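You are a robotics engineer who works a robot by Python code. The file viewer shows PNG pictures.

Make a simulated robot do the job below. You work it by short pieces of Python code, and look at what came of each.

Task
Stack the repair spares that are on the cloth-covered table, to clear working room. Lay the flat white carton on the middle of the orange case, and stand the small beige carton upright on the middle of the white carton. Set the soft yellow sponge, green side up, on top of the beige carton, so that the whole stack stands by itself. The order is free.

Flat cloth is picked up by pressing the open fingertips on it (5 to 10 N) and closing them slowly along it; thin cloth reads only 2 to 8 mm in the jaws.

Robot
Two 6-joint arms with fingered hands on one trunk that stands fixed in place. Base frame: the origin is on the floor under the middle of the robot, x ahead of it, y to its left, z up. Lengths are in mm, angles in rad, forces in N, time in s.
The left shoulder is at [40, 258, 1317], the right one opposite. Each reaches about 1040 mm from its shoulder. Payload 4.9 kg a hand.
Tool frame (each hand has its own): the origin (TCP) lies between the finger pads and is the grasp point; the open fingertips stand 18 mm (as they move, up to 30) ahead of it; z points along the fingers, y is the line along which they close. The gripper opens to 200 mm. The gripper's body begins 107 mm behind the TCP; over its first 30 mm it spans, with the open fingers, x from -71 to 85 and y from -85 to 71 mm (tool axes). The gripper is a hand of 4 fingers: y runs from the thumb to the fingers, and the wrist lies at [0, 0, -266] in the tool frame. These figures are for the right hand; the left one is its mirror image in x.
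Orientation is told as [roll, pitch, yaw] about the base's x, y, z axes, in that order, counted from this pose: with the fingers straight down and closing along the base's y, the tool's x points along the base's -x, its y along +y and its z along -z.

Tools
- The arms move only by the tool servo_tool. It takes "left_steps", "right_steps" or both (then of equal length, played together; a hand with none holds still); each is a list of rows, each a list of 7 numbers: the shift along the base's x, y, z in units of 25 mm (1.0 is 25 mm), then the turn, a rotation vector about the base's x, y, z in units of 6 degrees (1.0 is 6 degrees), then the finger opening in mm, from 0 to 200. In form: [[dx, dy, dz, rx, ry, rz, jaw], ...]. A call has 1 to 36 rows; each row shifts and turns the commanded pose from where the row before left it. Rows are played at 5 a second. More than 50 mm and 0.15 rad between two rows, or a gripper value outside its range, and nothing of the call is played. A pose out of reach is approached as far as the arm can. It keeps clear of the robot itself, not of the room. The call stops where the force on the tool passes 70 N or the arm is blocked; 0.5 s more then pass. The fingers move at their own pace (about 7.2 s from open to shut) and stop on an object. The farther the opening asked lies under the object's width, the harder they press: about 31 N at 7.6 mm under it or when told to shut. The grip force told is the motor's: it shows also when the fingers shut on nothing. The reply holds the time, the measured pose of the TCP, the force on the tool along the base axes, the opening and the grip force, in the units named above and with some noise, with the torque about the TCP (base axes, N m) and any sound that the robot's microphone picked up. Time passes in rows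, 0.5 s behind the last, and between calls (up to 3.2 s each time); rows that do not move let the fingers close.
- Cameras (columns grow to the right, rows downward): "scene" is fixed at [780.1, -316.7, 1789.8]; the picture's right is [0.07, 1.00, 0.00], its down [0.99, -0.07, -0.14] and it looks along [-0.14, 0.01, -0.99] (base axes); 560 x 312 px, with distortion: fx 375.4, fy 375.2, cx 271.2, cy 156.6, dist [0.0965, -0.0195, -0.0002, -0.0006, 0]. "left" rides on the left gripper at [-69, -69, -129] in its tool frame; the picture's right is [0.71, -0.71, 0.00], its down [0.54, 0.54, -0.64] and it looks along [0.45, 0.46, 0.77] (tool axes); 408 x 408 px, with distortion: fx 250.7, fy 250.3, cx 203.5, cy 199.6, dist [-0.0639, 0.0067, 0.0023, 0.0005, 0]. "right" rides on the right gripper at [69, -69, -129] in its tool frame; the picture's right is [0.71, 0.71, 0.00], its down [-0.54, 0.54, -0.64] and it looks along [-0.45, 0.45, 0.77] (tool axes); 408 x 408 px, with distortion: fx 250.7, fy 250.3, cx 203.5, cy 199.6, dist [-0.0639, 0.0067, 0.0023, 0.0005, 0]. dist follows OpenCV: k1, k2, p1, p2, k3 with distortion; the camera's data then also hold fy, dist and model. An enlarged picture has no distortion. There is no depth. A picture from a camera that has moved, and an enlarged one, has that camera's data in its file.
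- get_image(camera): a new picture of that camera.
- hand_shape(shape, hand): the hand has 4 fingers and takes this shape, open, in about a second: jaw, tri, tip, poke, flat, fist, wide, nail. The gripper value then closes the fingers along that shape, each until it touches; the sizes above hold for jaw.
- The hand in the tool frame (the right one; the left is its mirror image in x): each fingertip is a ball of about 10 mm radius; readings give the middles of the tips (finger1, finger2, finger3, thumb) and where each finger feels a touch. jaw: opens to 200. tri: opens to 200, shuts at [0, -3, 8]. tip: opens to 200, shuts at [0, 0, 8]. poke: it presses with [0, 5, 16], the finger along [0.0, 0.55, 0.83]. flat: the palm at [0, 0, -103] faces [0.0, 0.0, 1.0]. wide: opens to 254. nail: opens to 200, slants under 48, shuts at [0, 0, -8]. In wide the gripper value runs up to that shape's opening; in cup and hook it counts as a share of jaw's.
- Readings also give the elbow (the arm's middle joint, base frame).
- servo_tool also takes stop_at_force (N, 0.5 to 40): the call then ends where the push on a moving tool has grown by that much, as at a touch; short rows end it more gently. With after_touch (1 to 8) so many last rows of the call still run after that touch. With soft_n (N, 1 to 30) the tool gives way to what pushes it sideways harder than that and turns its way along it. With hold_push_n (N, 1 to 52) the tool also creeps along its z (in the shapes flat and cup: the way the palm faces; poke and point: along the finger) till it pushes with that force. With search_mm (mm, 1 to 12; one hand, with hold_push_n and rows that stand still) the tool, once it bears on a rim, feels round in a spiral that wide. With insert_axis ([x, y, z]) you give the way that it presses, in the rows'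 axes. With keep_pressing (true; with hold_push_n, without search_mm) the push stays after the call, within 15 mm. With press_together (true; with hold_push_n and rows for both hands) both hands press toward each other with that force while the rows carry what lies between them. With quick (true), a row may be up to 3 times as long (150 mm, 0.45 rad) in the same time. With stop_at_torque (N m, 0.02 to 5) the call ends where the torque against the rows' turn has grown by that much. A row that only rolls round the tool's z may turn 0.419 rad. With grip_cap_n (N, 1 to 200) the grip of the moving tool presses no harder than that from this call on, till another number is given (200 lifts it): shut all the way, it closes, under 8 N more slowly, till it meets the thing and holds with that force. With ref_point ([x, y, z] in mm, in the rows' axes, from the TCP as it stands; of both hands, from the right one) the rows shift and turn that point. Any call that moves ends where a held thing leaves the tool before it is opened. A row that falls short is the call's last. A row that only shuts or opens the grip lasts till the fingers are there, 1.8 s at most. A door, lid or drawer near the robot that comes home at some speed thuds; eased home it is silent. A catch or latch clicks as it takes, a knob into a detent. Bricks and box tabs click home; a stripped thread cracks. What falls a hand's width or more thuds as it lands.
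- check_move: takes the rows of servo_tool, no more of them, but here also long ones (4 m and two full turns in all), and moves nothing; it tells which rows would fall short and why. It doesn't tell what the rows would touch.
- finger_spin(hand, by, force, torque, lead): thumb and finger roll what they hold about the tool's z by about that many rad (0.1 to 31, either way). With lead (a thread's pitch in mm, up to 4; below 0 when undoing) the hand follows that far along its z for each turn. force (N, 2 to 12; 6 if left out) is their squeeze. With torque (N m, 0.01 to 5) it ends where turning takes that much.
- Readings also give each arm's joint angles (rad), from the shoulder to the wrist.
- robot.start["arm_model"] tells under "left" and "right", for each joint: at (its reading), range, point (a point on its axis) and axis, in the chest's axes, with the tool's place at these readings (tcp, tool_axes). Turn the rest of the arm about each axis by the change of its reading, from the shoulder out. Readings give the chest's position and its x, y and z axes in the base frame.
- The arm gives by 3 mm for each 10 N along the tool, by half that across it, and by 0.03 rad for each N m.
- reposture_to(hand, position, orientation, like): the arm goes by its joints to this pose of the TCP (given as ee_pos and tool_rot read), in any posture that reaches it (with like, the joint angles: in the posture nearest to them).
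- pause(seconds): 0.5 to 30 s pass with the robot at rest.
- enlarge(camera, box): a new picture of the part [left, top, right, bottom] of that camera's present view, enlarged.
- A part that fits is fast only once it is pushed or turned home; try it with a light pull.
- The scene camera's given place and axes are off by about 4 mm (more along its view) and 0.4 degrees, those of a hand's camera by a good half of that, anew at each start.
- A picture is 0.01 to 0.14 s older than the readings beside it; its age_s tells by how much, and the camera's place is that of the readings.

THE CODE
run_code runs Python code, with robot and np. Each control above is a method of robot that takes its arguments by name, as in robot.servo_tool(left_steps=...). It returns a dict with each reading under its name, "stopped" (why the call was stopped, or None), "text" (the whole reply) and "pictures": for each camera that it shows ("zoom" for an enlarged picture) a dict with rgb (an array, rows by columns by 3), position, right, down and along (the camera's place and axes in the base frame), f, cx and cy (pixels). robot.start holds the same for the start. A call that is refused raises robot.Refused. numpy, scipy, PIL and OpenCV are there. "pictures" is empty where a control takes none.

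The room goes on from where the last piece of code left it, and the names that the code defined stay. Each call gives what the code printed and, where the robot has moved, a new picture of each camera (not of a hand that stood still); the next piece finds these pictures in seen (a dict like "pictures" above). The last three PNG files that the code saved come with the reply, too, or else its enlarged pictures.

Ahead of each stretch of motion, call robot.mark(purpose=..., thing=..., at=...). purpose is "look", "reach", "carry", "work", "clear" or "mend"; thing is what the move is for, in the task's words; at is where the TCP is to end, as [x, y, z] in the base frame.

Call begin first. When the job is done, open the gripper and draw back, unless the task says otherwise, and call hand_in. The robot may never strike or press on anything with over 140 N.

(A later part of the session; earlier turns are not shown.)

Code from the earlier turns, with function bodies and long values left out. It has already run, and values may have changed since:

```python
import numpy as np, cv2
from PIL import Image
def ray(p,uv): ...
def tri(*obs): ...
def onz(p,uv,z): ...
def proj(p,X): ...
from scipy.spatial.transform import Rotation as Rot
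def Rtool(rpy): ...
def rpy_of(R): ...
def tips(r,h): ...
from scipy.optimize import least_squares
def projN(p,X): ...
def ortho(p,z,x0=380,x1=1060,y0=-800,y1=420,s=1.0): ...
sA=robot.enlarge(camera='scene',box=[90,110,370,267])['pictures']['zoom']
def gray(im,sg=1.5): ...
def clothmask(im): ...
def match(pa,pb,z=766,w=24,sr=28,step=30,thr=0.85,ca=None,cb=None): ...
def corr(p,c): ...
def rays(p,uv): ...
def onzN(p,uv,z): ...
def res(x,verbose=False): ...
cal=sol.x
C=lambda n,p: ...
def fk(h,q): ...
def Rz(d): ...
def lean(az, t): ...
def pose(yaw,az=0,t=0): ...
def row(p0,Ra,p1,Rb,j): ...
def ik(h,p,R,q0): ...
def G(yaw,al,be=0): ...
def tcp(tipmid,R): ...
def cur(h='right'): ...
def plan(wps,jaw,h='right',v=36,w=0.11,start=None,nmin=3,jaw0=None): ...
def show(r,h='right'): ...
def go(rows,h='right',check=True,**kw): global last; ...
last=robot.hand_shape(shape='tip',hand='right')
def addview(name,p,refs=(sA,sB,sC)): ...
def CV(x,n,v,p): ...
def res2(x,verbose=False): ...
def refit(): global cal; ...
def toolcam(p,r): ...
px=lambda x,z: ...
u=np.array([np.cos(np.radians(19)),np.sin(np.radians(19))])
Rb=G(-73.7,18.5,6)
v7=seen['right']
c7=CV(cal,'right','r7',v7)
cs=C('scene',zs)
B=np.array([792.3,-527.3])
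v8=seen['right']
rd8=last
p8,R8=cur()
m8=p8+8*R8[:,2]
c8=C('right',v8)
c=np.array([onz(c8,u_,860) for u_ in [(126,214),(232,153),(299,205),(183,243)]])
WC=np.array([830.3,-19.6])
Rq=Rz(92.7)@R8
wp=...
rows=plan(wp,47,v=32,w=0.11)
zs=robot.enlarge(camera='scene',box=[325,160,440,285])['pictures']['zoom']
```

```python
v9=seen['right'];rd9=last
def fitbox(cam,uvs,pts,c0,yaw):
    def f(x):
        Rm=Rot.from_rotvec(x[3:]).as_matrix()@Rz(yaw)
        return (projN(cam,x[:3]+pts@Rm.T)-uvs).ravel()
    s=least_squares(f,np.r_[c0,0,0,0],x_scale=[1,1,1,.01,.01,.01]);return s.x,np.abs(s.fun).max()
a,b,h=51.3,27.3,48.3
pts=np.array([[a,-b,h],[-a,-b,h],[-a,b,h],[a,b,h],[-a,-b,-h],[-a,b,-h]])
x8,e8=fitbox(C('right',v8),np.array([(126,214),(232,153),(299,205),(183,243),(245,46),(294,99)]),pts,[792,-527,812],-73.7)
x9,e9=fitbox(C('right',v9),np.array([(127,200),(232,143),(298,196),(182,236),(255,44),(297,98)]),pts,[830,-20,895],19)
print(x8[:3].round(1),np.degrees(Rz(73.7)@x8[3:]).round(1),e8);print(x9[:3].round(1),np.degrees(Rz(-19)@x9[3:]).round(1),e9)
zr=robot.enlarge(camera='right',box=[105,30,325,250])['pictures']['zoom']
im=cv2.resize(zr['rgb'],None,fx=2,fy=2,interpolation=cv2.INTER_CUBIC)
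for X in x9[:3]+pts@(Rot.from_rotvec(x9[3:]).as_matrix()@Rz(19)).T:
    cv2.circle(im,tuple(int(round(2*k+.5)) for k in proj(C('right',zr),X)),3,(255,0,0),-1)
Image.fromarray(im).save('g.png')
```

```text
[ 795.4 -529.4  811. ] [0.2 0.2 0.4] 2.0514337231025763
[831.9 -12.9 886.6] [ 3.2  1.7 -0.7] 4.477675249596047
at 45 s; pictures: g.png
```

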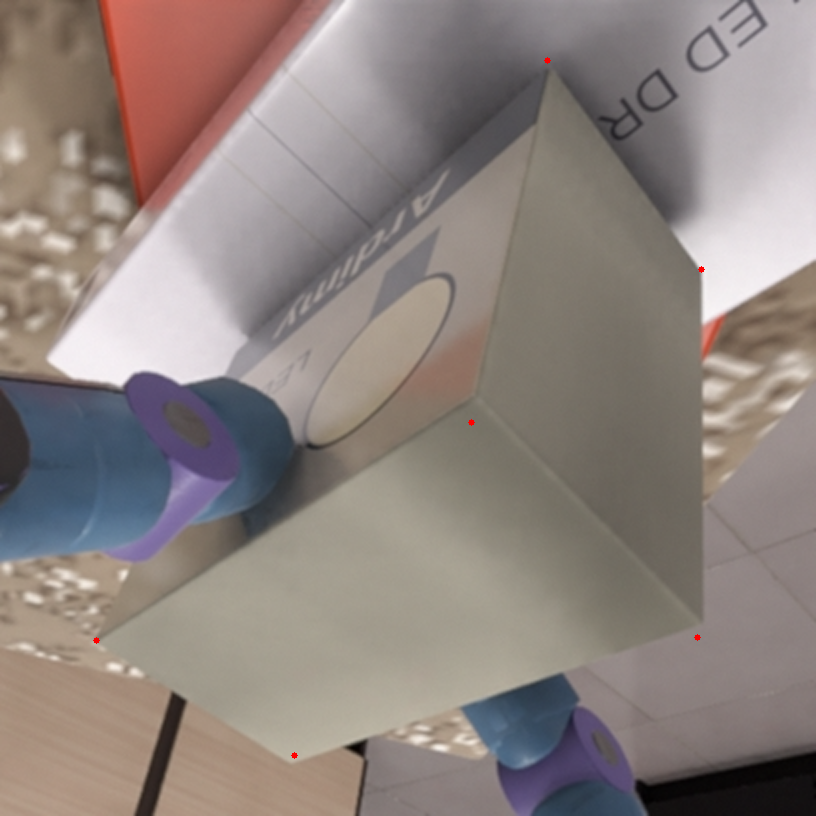

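```python
uv=(np.array([(96,638),(475,397),(703,622),(292,763),(549,63),(701,270)])-.5)/2
x9,e9=fitbox(C('right',zr),uv,pts,[830,-20,895],19)
print(x9[:3].round(1),np.degrees(Rz(-19)@x9[3:]).round(1),e9)
Rm=Rot.from_rotvec(x9[3:]).as_matrix()@Rz(19)
print('bottom',x9[:3]+Rm@[0,0,-h],'top',x9[:3]+Rm@[0,0,h])
print('white corner',onz(C('right',zr),(47/2,358/2),828))
print('tips in box',((tips(last,'right')-x9[:3])@Rm).round(1))
Rm8=Rot.from_rotvec(x8[3:]).as_matrix()@Rz(-73.7);print(((tips(rd8,'right')-x8[:3])@Rm8).round(1))
```

```text
[831.3 -13.1 886.6] [ 4.7  0.1 -0.4] 1.4920020589239016
bottom [829.93497162  -9.34563944 838.50600593] top [832.69170059 -16.84126487 934.77529514]
white corner [948.8 -31.3 828. ]
tips in box [[-111.9   -2.6   -5.6]
 [  -2.5   30.5   32.1]
 [ 113.6   -3.3   73.8]
 [  -2.7  -37.7   30.6]]
[[-120.     4.   -12.8]
 [  -2.6   32.8   26.1]
 [ 112.1   -6.4   65. ]
 [  -3.4  -35.8   19. ]]
at 45 s; pictures: none, as the robot has not moved
```

```python
p,R=cur();Rq2=Rot.from_rotvec(np.radians(-4.6)*np.r_[u,0]).as_matrix()@R
rows=plan([(tcp([*WC,912],Rq2),Rq2),(tcp([*WC,902],Rq2),Rq2)],47,v=2.5,w=0.04)
go(rows+[[0,0,0,0,0,0,47]]*2,stop_at_force=3);print(tips(last,'right').round(1))
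zr=robot.enlarge(camera='right',box=[105,30,325,250])['pictures']['zoom']
```

```text
t 46.9 stopped stopped in row 7 (right hand): the force on the tool changed by as much as was asked; the commanded pose now lies on the row's line, as far along as the tool got
right_ee_pos: [827.9, -21.9, 916.3]
right_tool_rot: [0.026, -0.33, 0.319]
right_wrist_force: [-1.1, -0.5, 0.1]
right_ft_torque: [-0.01, -0.01, 0.05]
right_grip_width: 53.9
right_gripper_force: 12.0
right_shape: tip
right_fingertips: [[115.2, -0.4, 7.2], [0.1, 34.6, 6.7], [-123.8, 0.5, 4.2], [0.0, -34.8, 7.1]]
right_touch: [-, [0.6, 28.0, 7.0], -, [-0.7, -26.8, 7.2]]
right_joint angles: [1.016, -0.29, 0.0, 0.644, 0.386, -1.616, -1.185]
right_elbow: [361.4, -152.5, 1155.2]
right joints allow a turn about the tool's z of: [4.189, -1.745]
stopped in row 7 (right hand): the force on the tool changed by as much as was asked; the commanded pose now lies on the row's line, as far along as the tool got
[[726.7 -55.5 872.2]
 [818.7  11.7 910.8]
 [940.2  15.8 952.5]
 [841.2 -53.9 908.7]]
at 47 s; pictures: scene, right, 095_zoom.png
```

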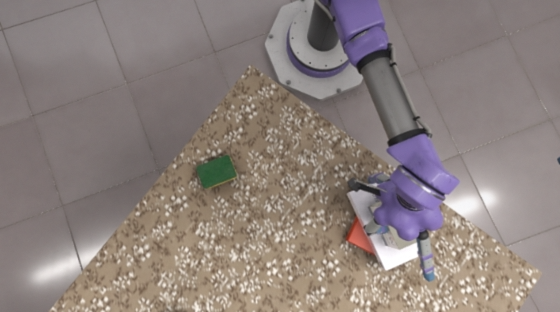

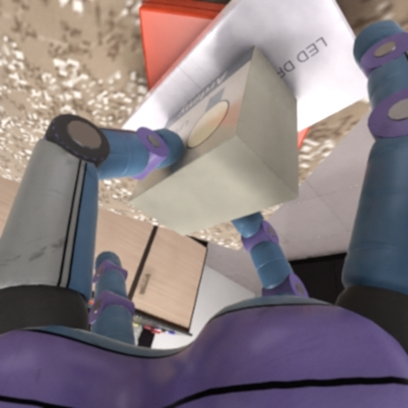

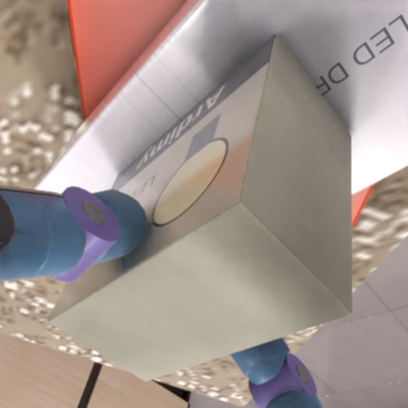

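```python
x,e=fitbox(C('right',zr),np.array([(49,321),(239,203),(352,313),(145,381),(276,34),(351,137)]),pts,[830,-20,880],19);print(x[:3].round(1),np.degrees(Rz(-19)@x[3:]).round(1),e)
assert np.abs(np.degrees(x[3:5])).max()<3
robot.mark(purpose='clear',thing='small beige carton',at=[826,-22,965])
go([[0,0,0,0,0,0,96]]*2,check=False)
SP=np.array([666.3,-444]);Rs=G(-73.5,4.5)
robot.mark(purpose='reach',thing='soft yellow sponge',at=[float(a) for a in tcp([*SP,780],Rs).round()])
p,R=cur()
rows=plan([(p+[-1,0,44],R),(tcp([812,-65,972],G(11,19,2)),G(11,19,2)),(tcp([685,-400,880],G(-64,8,5)),G(-64,8,5)),(tcp([*SP,822],Rs),Rs)],96,v=36,w=0.11)
print(len(rows));go(rows);print(tips(last,'right').round(1))
zs=robot.enlarge(camera='scene',box=[325,160,440,285])['pictures']['zoom']
```

```text
[831.2 -16.2 879.5] [-0.2  0.  -0.7] 2.2914281073514644
t 48.6 stopped None
right_ee_pos: [827.9, -22.0, 916.3]
right_tool_rot: [0.027, -0.33, 0.32]
right_wrist_force: [0.5, 0.3, 0.3]
right_mean force: [-0.14, 0.22, -0.05]
right_ft_torque: [0.0, -0.01, 0.01]
right_grip_width: 94.8
right_gripper_force: 0.1
right_shape: tip
right_fingertips: [[146.4, -0.6, -13.6], [0.6, 56.5, 9.0], [-141.4, 0.0, -8.9], [-0.4, -56.8, 8.0]]
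right_joint angles: [1.018, -0.29, 0.0, 0.644, 0.386, -1.616, -1.185]
right_elbow: [361.4, -152.5, 1155.2]
right joints allow a turn about the tool's z of: [4.189, -1.745]
23
t 53.7 stopped None
right_ee_pos: [664.5, -441.7, 829.0]
right_tool_rot: [-0.001, -0.076, -1.278]
right_wrist_force: [-0.2, -0.7, 0.4]
right_ft_torque: [0.01, -0.02, 0.03]
right_grip_width: 94.8
right_gripper_force: 0.1
right_shape: tip
right_fingertips: [[146.4, -0.6, -13.6], [0.6, 56.5, 9.0], [-145.4, -0.2, -13.9], [-0.4, -56.8, 8.0]]
right_joint angles: [0.597, 0.3, 0.0, 1.175, 0.953, -2.19, 0.346]
right_elbow: [267.1, -369.0, 1040.3]
right joints allow a turn about the tool's z of: [2.618, -3.316]
[[ 621.5 -301.1  831.4]
 [ 718.6 -425.5  819.9]
 [ 705.9 -579.6  853.9]
 [ 610.4 -459.1  821.1]]
at 54 s; pictures: scene, right, 100_zoom.png
```

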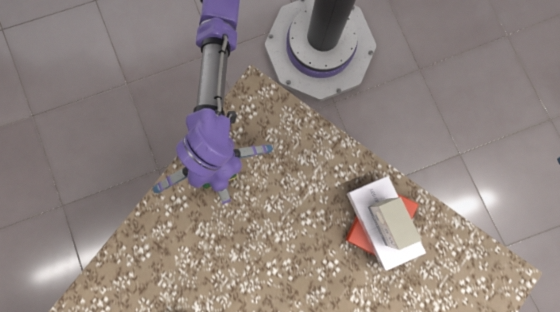

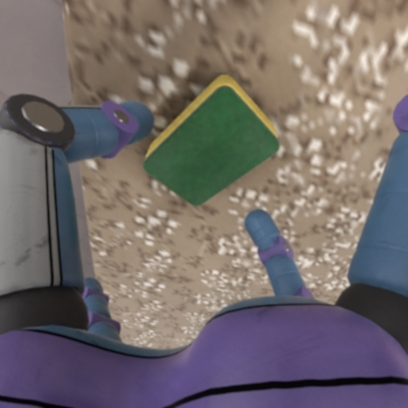

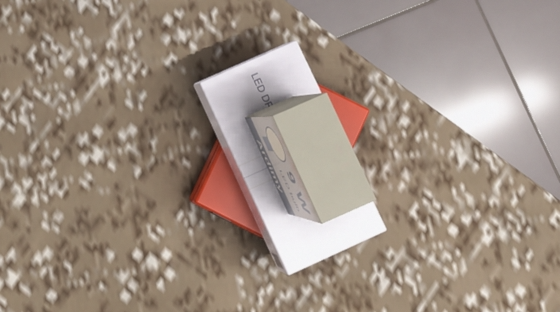

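```python
cs=C('scene',zs);c=np.array([onz(cs,u_,926) for u_ in [(273,116),(327,93),(375,200),(320,223)]]);print(c,c.mean(0),np.linalg.norm(np.diff(c,axis=0),axis=1));BT=c.mean(0)
v10=seen['right'];c=np.array([onz(C('right',v10),u_,793) for u_ in [(143,165),(224,84),(280,146),(196,206)]]);print(c.mean(0))
assert np.linalg.norm(c.mean(0)[:2]-SP)<5
go(plan([(tcp([*SP,780],Rs),Rs)],96,v=10),stop_at_force=5);print(tips(last,'right').round(1))
if not last['stopped']:
    go([[0,0,0,0,0,0,55]]*4,grip_cap_n=5,check=False)
    print(tips(last,'right').round(1))
```

```text
[[789.  -62.9 926. ]
 [772.  -11.5 926. ]
 [869.9  19.7 926. ]
 [886.1 -32.  926. ]] [829.25  -21.675 926.   ] [ 54.13834131 102.75139902  54.17868585]
[ 666.375 -445.05   793.   ]
t 56.0 stopped None
right_ee_pos: [665.4, -444.9, 788.8]
right_tool_rot: [-0.005, -0.075, -1.287]
right_wrist_force: [0.0, 0.0, -0.2]
right_ft_torque: [0.0, 0.01, 0.04]
right_grip_width: 94.8
right_gripper_force: 0.0
right_shape: tip
right_fingertips: [[146.4, -0.6, -13.6], [0.6, 56.5, 9.0], [-145.4, -0.2, -13.9], [-0.4, -56.8, 8.0]]
right_joint angles: [0.592, 0.288, 0.0, 1.079, 0.852, -2.037, 0.255]
right_elbow: [268.7, -363.6, 1034.8]
right joints allow a turn about the tool's z of: [2.618, -3.142]
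[[ 623.7 -303.9  791.4]
 [ 719.6 -429.2  779.5]
 [ 705.6 -583.1  813.6]
 [ 611.1 -461.8  781.1]]
t 58.0 stopped None
right_ee_pos: [665.5, -444.8, 788.9]
right_tool_rot: [-0.001, -0.079, -1.286]
right_wrist_force: [0.3, 0.1, 1.4]
right_mean force: [-0.04, -0.02, 0.05]
right_ft_torque: [0.03, 0.01, -0.02]
right_grip_width: 60.0
right_gripper_force: 4.6
right_shape: tip
right_fingertips: [[129.8, 0.2, -0.9], [-0.5, 35.6, 7.4], [-121.4, 0.7, 2.8], [0.6, -37.5, 6.5]]
right_joint angles: [0.592, 0.288, 0.0, 1.08, 0.852, -2.039, 0.255]
right_elbow: [268.7, -363.6, 1034.8]
right joints allow a turn about the tool's z of: [2.618, -3.142]
[[ 629.3 -320.5  779.6]
 [ 700.  -435.8  781.5]
 [ 700.2 -561.   795.7]
 [ 629.5 -455.3  782.4]]
at 58 s; pictures: scene, right
```

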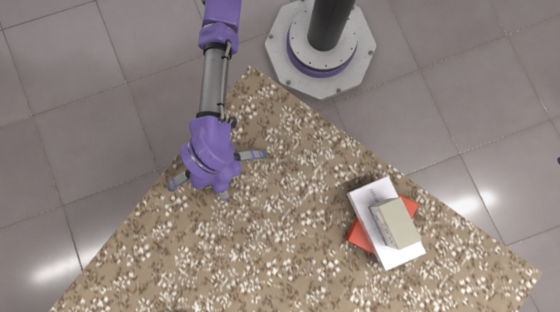

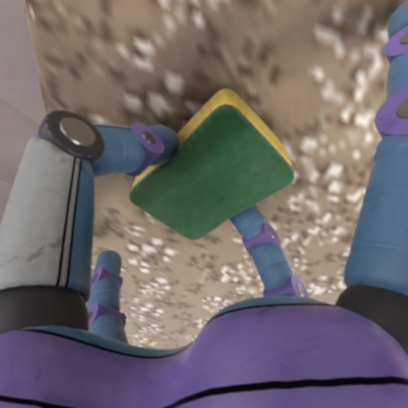

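```python
v11=seen['right'];rd11=last;p11,R11=cur();m11=p11+8*R11[:,2];print(m11)
robot.mark(purpose='carry',thing='soft yellow sponge',at=[828,-22,951])
go(plan([(p11+[3,8,55],R11)],55,v=14));print(tips(last,'right').round(1))
for th in (12.5,13,13.5,14):
    Rp=G(18,th);w=tcp([829.5,-21.3,943],Rp)-266*Rp[:,2];print(th,np.linalg.norm(w-[40,-258,1317]).round(1))
```

```text
[ 665.6697055  -445.40815903  780.92495501]
t 59.8 stopped None
right_ee_pos: [669.7, -436.5, 842.1]
right_tool_rot: [0.001, -0.079, -1.286]
right_wrist_force: [-1.2, -0.8, 0.4]
right_ft_torque: [-0.02, 0.0, 0.0]
right_grip_width: 60.0
right_gripper_force: 4.5
right_shape: tip
right_fingertips: [[121.4, 0.5, 3.2], [-0.5, 35.6, 7.4], [-121.4, 0.7, 2.8], [0.6, -37.5, 6.5]]
right_joint angles: [0.614, 0.29, 0.0, 1.182, 0.962, -2.225, 0.38]
right_elbow: [272.4, -365.5, 1048.4]
right joints allow a turn about the tool's z of: [2.618, -3.316]
[[ 636.3 -320.5  829.3]
 [ 704.2 -427.5  834.8]
 [ 704.4 -552.7  848.9]
 [ 633.7 -447.   835.5]]
12.5 772.3
13 770.1
13.5 767.8
14 765.6
at 60 s; pictures: scene, right
```

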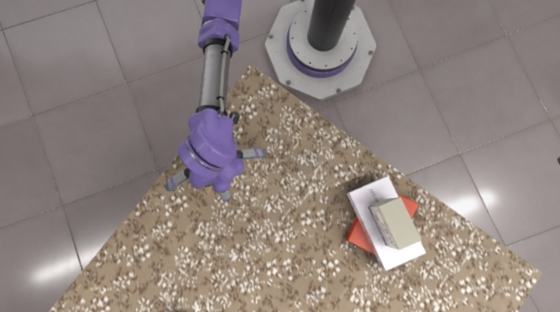

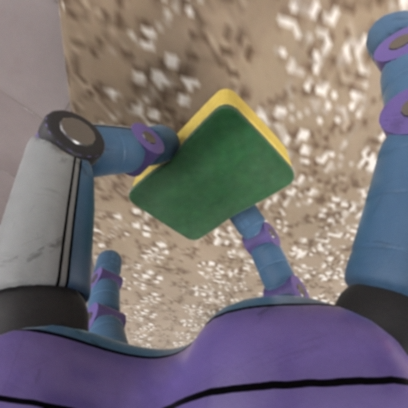

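```python
BC=np.array([829.6,-21.3]);Rp=G(18,13.2)
wp=[(tcp([760,-240,955],G(-28,9,6)),G(-28,9,6)),(tcp([820,-65,984],G(10,12.5,1)),G(10,12.5,1)),(tcp([*(BC-2*u),966],Rp),Rp)]
go(plan(wp,55,v=32,w=0.11));print(tips(last,'right').round(1))
zs=robot.enlarge(camera='scene',box=[325,160,440,285])['pictures']['zoom']
zr=robot.enlarge(camera='right',box=[105,30,325,250])['pictures']['zoom']
```

```text
t 64.5 stopped None
right_ee_pos: [826.6, -22.9, 974.8]
right_tool_rot: [0.001, -0.229, 0.315]
right_wrist_force: [-0.7, -0.3, -0.2]
right_ft_torque: [-0.01, -0.04, -0.01]
right_grip_width: 60.0
right_gripper_force: 5.0
right_shape: tip
right_fingertips: [[121.4, 0.5, 3.2], [-0.2, 35.3, 5.9], [-121.4, 0.7, 2.8], [0.6, -37.5, 6.5]]
right_joint angles: [1.204, -0.295, 0.0, 0.468, 0.45, -1.758, -1.079]
right_elbow: [385.7, -151.0, 1221.0]
right joints allow a turn about the tool's z of: [4.014, -1.92]
[[714.7 -58.8 944.1]
 [817.1  11.1 969.1]
 [939.4  14.6 999.6]
 [839.1 -58.3 968.3]]
at 64 s; pictures: scene, right, 111_zoom.png, 112_zoom.png
```

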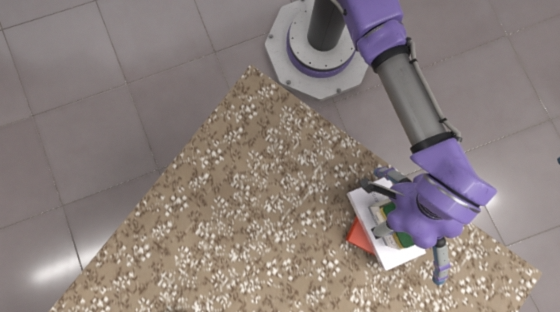

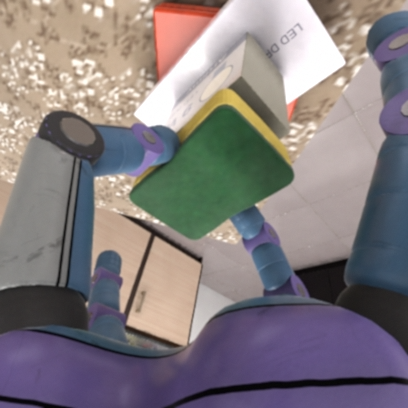

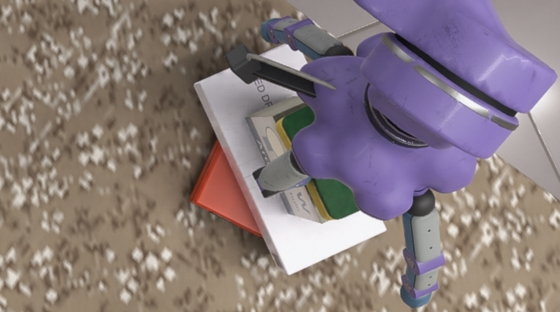

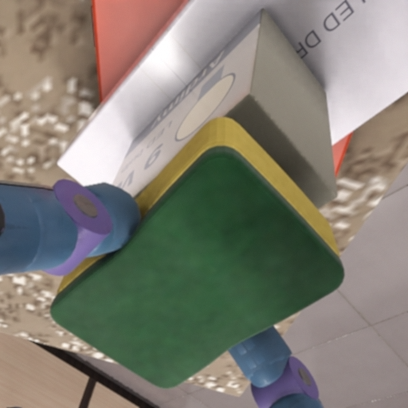

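```python
print([onz(C('right',zr),c,927) for c in [(250,94),(336,196)]])
Rp=G(18,13.2)
rows=plan([(tcp([*(BC-2*u),952],Rp),Rp),(tcp([*BC,944.5],Rp),Rp)],55,v=4)
go(rows+[[0,0,0,0,0,0,55]]*2,stop_at_force=3);print(tips(last,'right').round(1))
zs=robot.enlarge(camera='scene',box=[350,185,440,265])['pictures']['zoom']
zr=robot.enlarge(camera='right',box=[105,30,325,250])['pictures']['zoom']
```

```text
[array([792.2, -57.5, 927. ]), array([774.9,  -6.3, 927. ])]
t 66.7 stopped None
right_ee_pos: [827.6, -21.6, 953.3]
right_tool_rot: [0.001, -0.229, 0.315]
right_wrist_force: [0.0, -0.5, -0.2]
right_mean force: [0.28, 0.04, 0.51]
right_ft_torque: [-0.02, -0.03, 0.04]
right_grip_width: 60.0
right_gripper_force: 4.8
right_shape: tip
right_fingertips: [[121.4, 0.5, 3.2], [-0.2, 35.3, 5.9], [-121.4, 0.7, 2.8], [0.6, -37.5, 6.5]]
right_joint angles: [1.211, -0.293, 0.0, 0.405, 0.417, -1.679, -1.107]
right_elbow: [382.8, -146.8, 1222.9]
right joints allow a turn about the tool's z of: [4.014, -1.745]
[[715.7 -57.5 922.6]
 [818.1  12.4 947.6]
 [940.4  15.9 978.1]
 [840.1 -57.  946.8]]
at 67 s; pictures: scene, right, 116_zoom.png, 117_zoom.png
```

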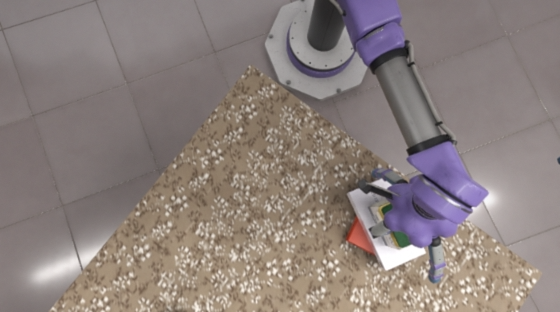

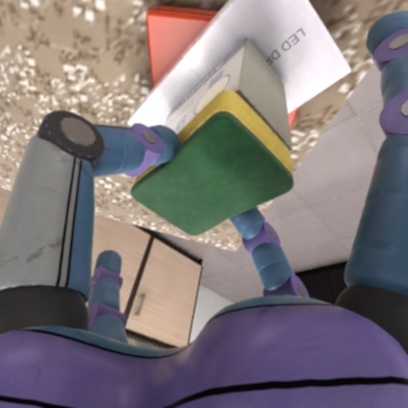

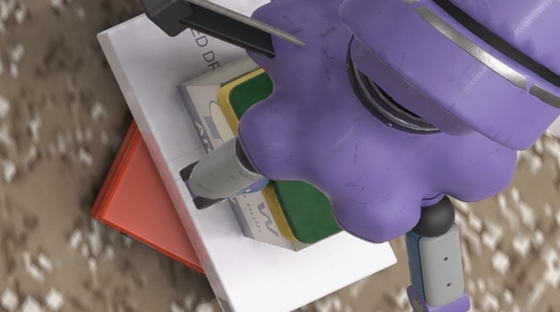

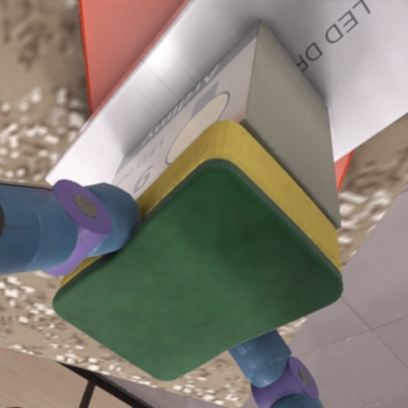

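```python
go([[0.025,0.02,-0.045,0,0,0,55]]*2,stop_at_force=3)
robot.mark(purpose='clear',thing='soft yellow sponge',at=[700,-260,1040])
go([[0,0,0,0,0,0,72],[0,0,0,0,0,0,110]],check=False);print(tips(last,'right').round(1))
zs=robot.enlarge(camera='scene',box=[350,185,440,265])['pictures']['zoom']
zr=robot.enlarge(camera='right',box=[105,30,325,250])['pictures']['zoom']
```

```text
t 67.4 stopped None
right_ee_pos: [828.3, -21.2, 950.0]
right_tool_rot: [0.0, -0.229, 0.311]
right_wrist_force: [-0.3, -0.9, 1.8]
right_ft_torque: [-0.01, 0.0, -0.01]
right_grip_width: 59.8
right_gripper_force: 4.8
right_shape: tip
right_fingertips: [[121.4, 0.5, 3.2], [-0.2, 35.3, 5.9], [-121.4, 0.7, 2.8], [0.6, -37.5, 6.5]]
right_joint angles: [1.232, -0.293, 0.0, 0.36, 0.408, -1.648, -1.117]
right_elbow: [387.5, -150.9, 1227.3]
right joints allow a turn about the tool's z of: [4.014, -1.745]
t 68.8 stopped None
right_ee_pos: [826.0, -20.0, 949.6]
right_tool_rot: [0.002, -0.228, 0.313]
right_wrist_force: [0.4, 0.3, 0.1]
right_mean force: [-0.02, -0.35, 0.4]
right_ft_torque: [-0.02, -0.01, -0.02]
right_grip_width: 109.5
right_gripper_force: 0.0
right_shape: tip
right_fingertips: [[146.7, 0.4, -12.8], [-0.7, 64.6, 7.5], [-146.3, 0.0, -12.6], [0.1, -64.0, 7.9]]
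right_joint angles: [1.23, -0.293, 0.0, 0.361, 0.408, -1.646, -1.117]
right_elbow: [388.7, -151.2, 1227.8]
right joints allow a turn about the tool's z of: [4.014, -1.745]
[[687.2 -64.5 928.9]
 [808.3  42.2 942.6]
 [958.9  23.  994.9]
 [847.3 -80.3 941.8]]
at 69 s; pictures: scene, right, 122_zoom.png, 123_zoom.png
```

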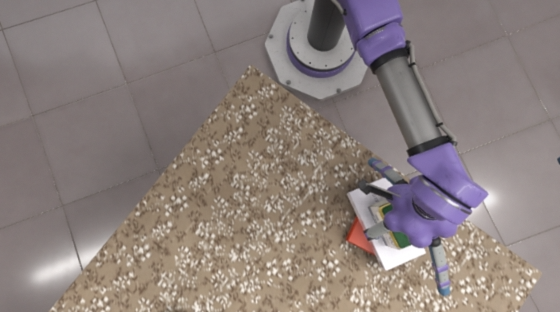

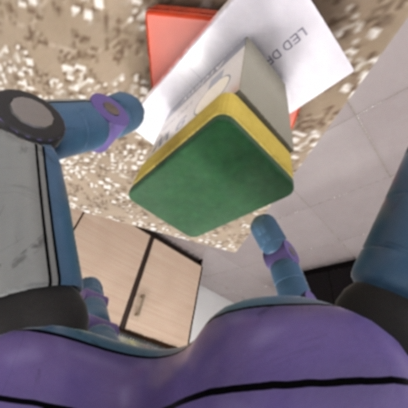

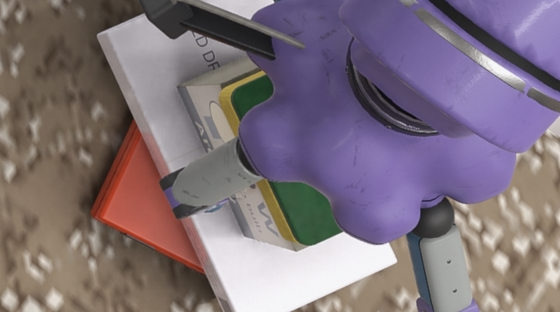

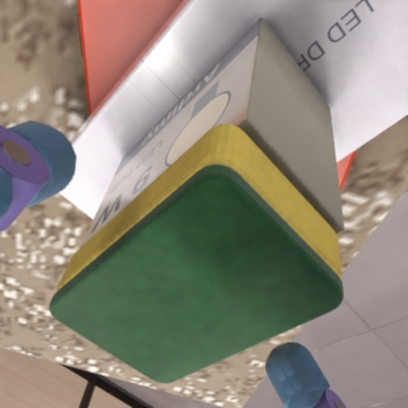

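```python
p,R=cur()
rows=plan([(p+[-8,-3,58],G(18,15)),(np.array([700,-260,1040.]),G(10,24))],160,v=30,jaw0=110)
go(rows)
zs=robot.enlarge(camera='scene',box=[340,170,440,275])['pictures']['zoom']
zr=robot.enlarge(camera='right',box=[170,10,350,190])['pictures']['zoom']
```

```text
t 72.3 stopped None
right_ee_pos: [703.3, -260.7, 1040.4]
right_tool_rot: [-0.005, -0.423, 0.172]
right_wrist_force: [0.1, -0.6, -0.3]
right_ft_torque: [0.0, 0.02, 0.02]
right_grip_width: 159.0
right_gripper_force: 0.1
right_shape: tip
right_fingertips: [[146.7, 0.4, -12.8], [0.4, 89.0, 8.5], [-146.3, 0.0, -12.6], [0.1, -88.8, 7.4]]
right_joint angles: [0.621, 0.058, 0.0, 1.709, 1.086, -2.463, -0.74]
right_elbow: [282.3, -277.2, 1033.0]
right joints allow a turn about the tool's z of: [3.665, -2.269]
at 72 s; pictures: scene, right, 127_zoom.png, 128_zoom.png
```

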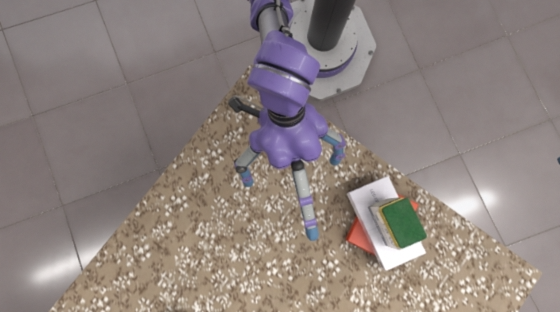

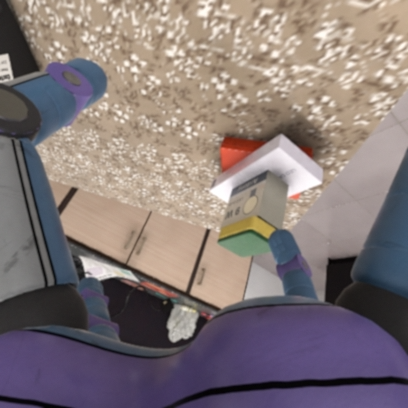

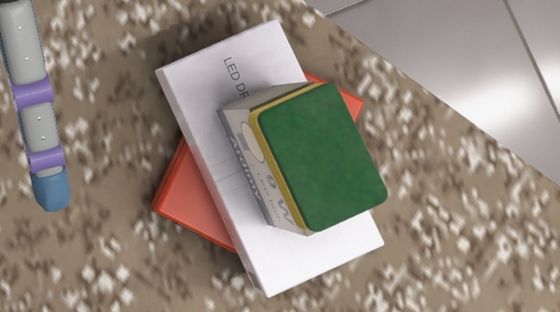

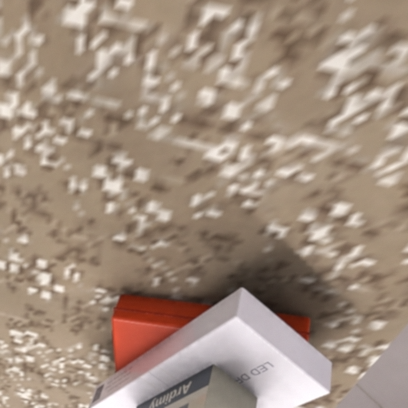

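```python
last=robot.pause(seconds=2);print([l for l in last['text'].split('\n') if 'sound' in l or 'touch' in l])
z2_=robot.enlarge(camera='scene',box=[340,170,440,275])['pictures']['zoom']
print('change',np.abs(gray(z2_['rgb'])-gray(zs['rgb'])).max())
cs=C('scene',z2_)
print('case',np.mean([onz(cs,c,795) for c in [(156,210),(365,101)]],0))
print('white',np.mean([onz(cs,c,828) for c in [(161,68),(277,20),(384,244),(268,298)]],0))
print('beige (before sponge)',BT)
print('sponge',np.mean([onz(cs,c,957) for c in [(259,114),(332,84),(387,199),(313,230)]],0))
zr=robot.enlarge(camera='right',box=[195,120,340,265])['pictures']['zoom']
Image.fromarray(zr['rgb'][::-1,::-1]).save('side.png');Image.fromarray(z2_['rgb']).save('top.png')
```

```text
[]
change 29.777512
case [830.8 -19.2 795. ]
white [830.375 -20.05  828.   ]
beige (before sponge) [829.25  -21.675 926.   ]
sponge [826.925 -22.55  957.   ]
at 74 s; pictures: scene, side.png, top.png
```

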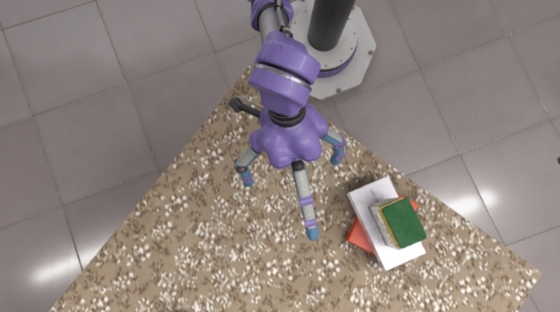

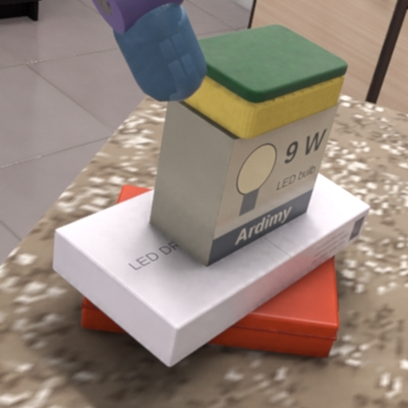

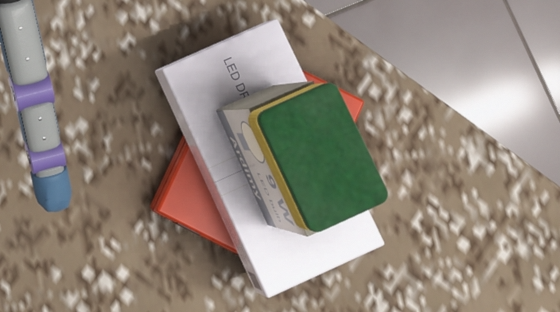

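Request:
hand_in()

```text
Handed in.
```

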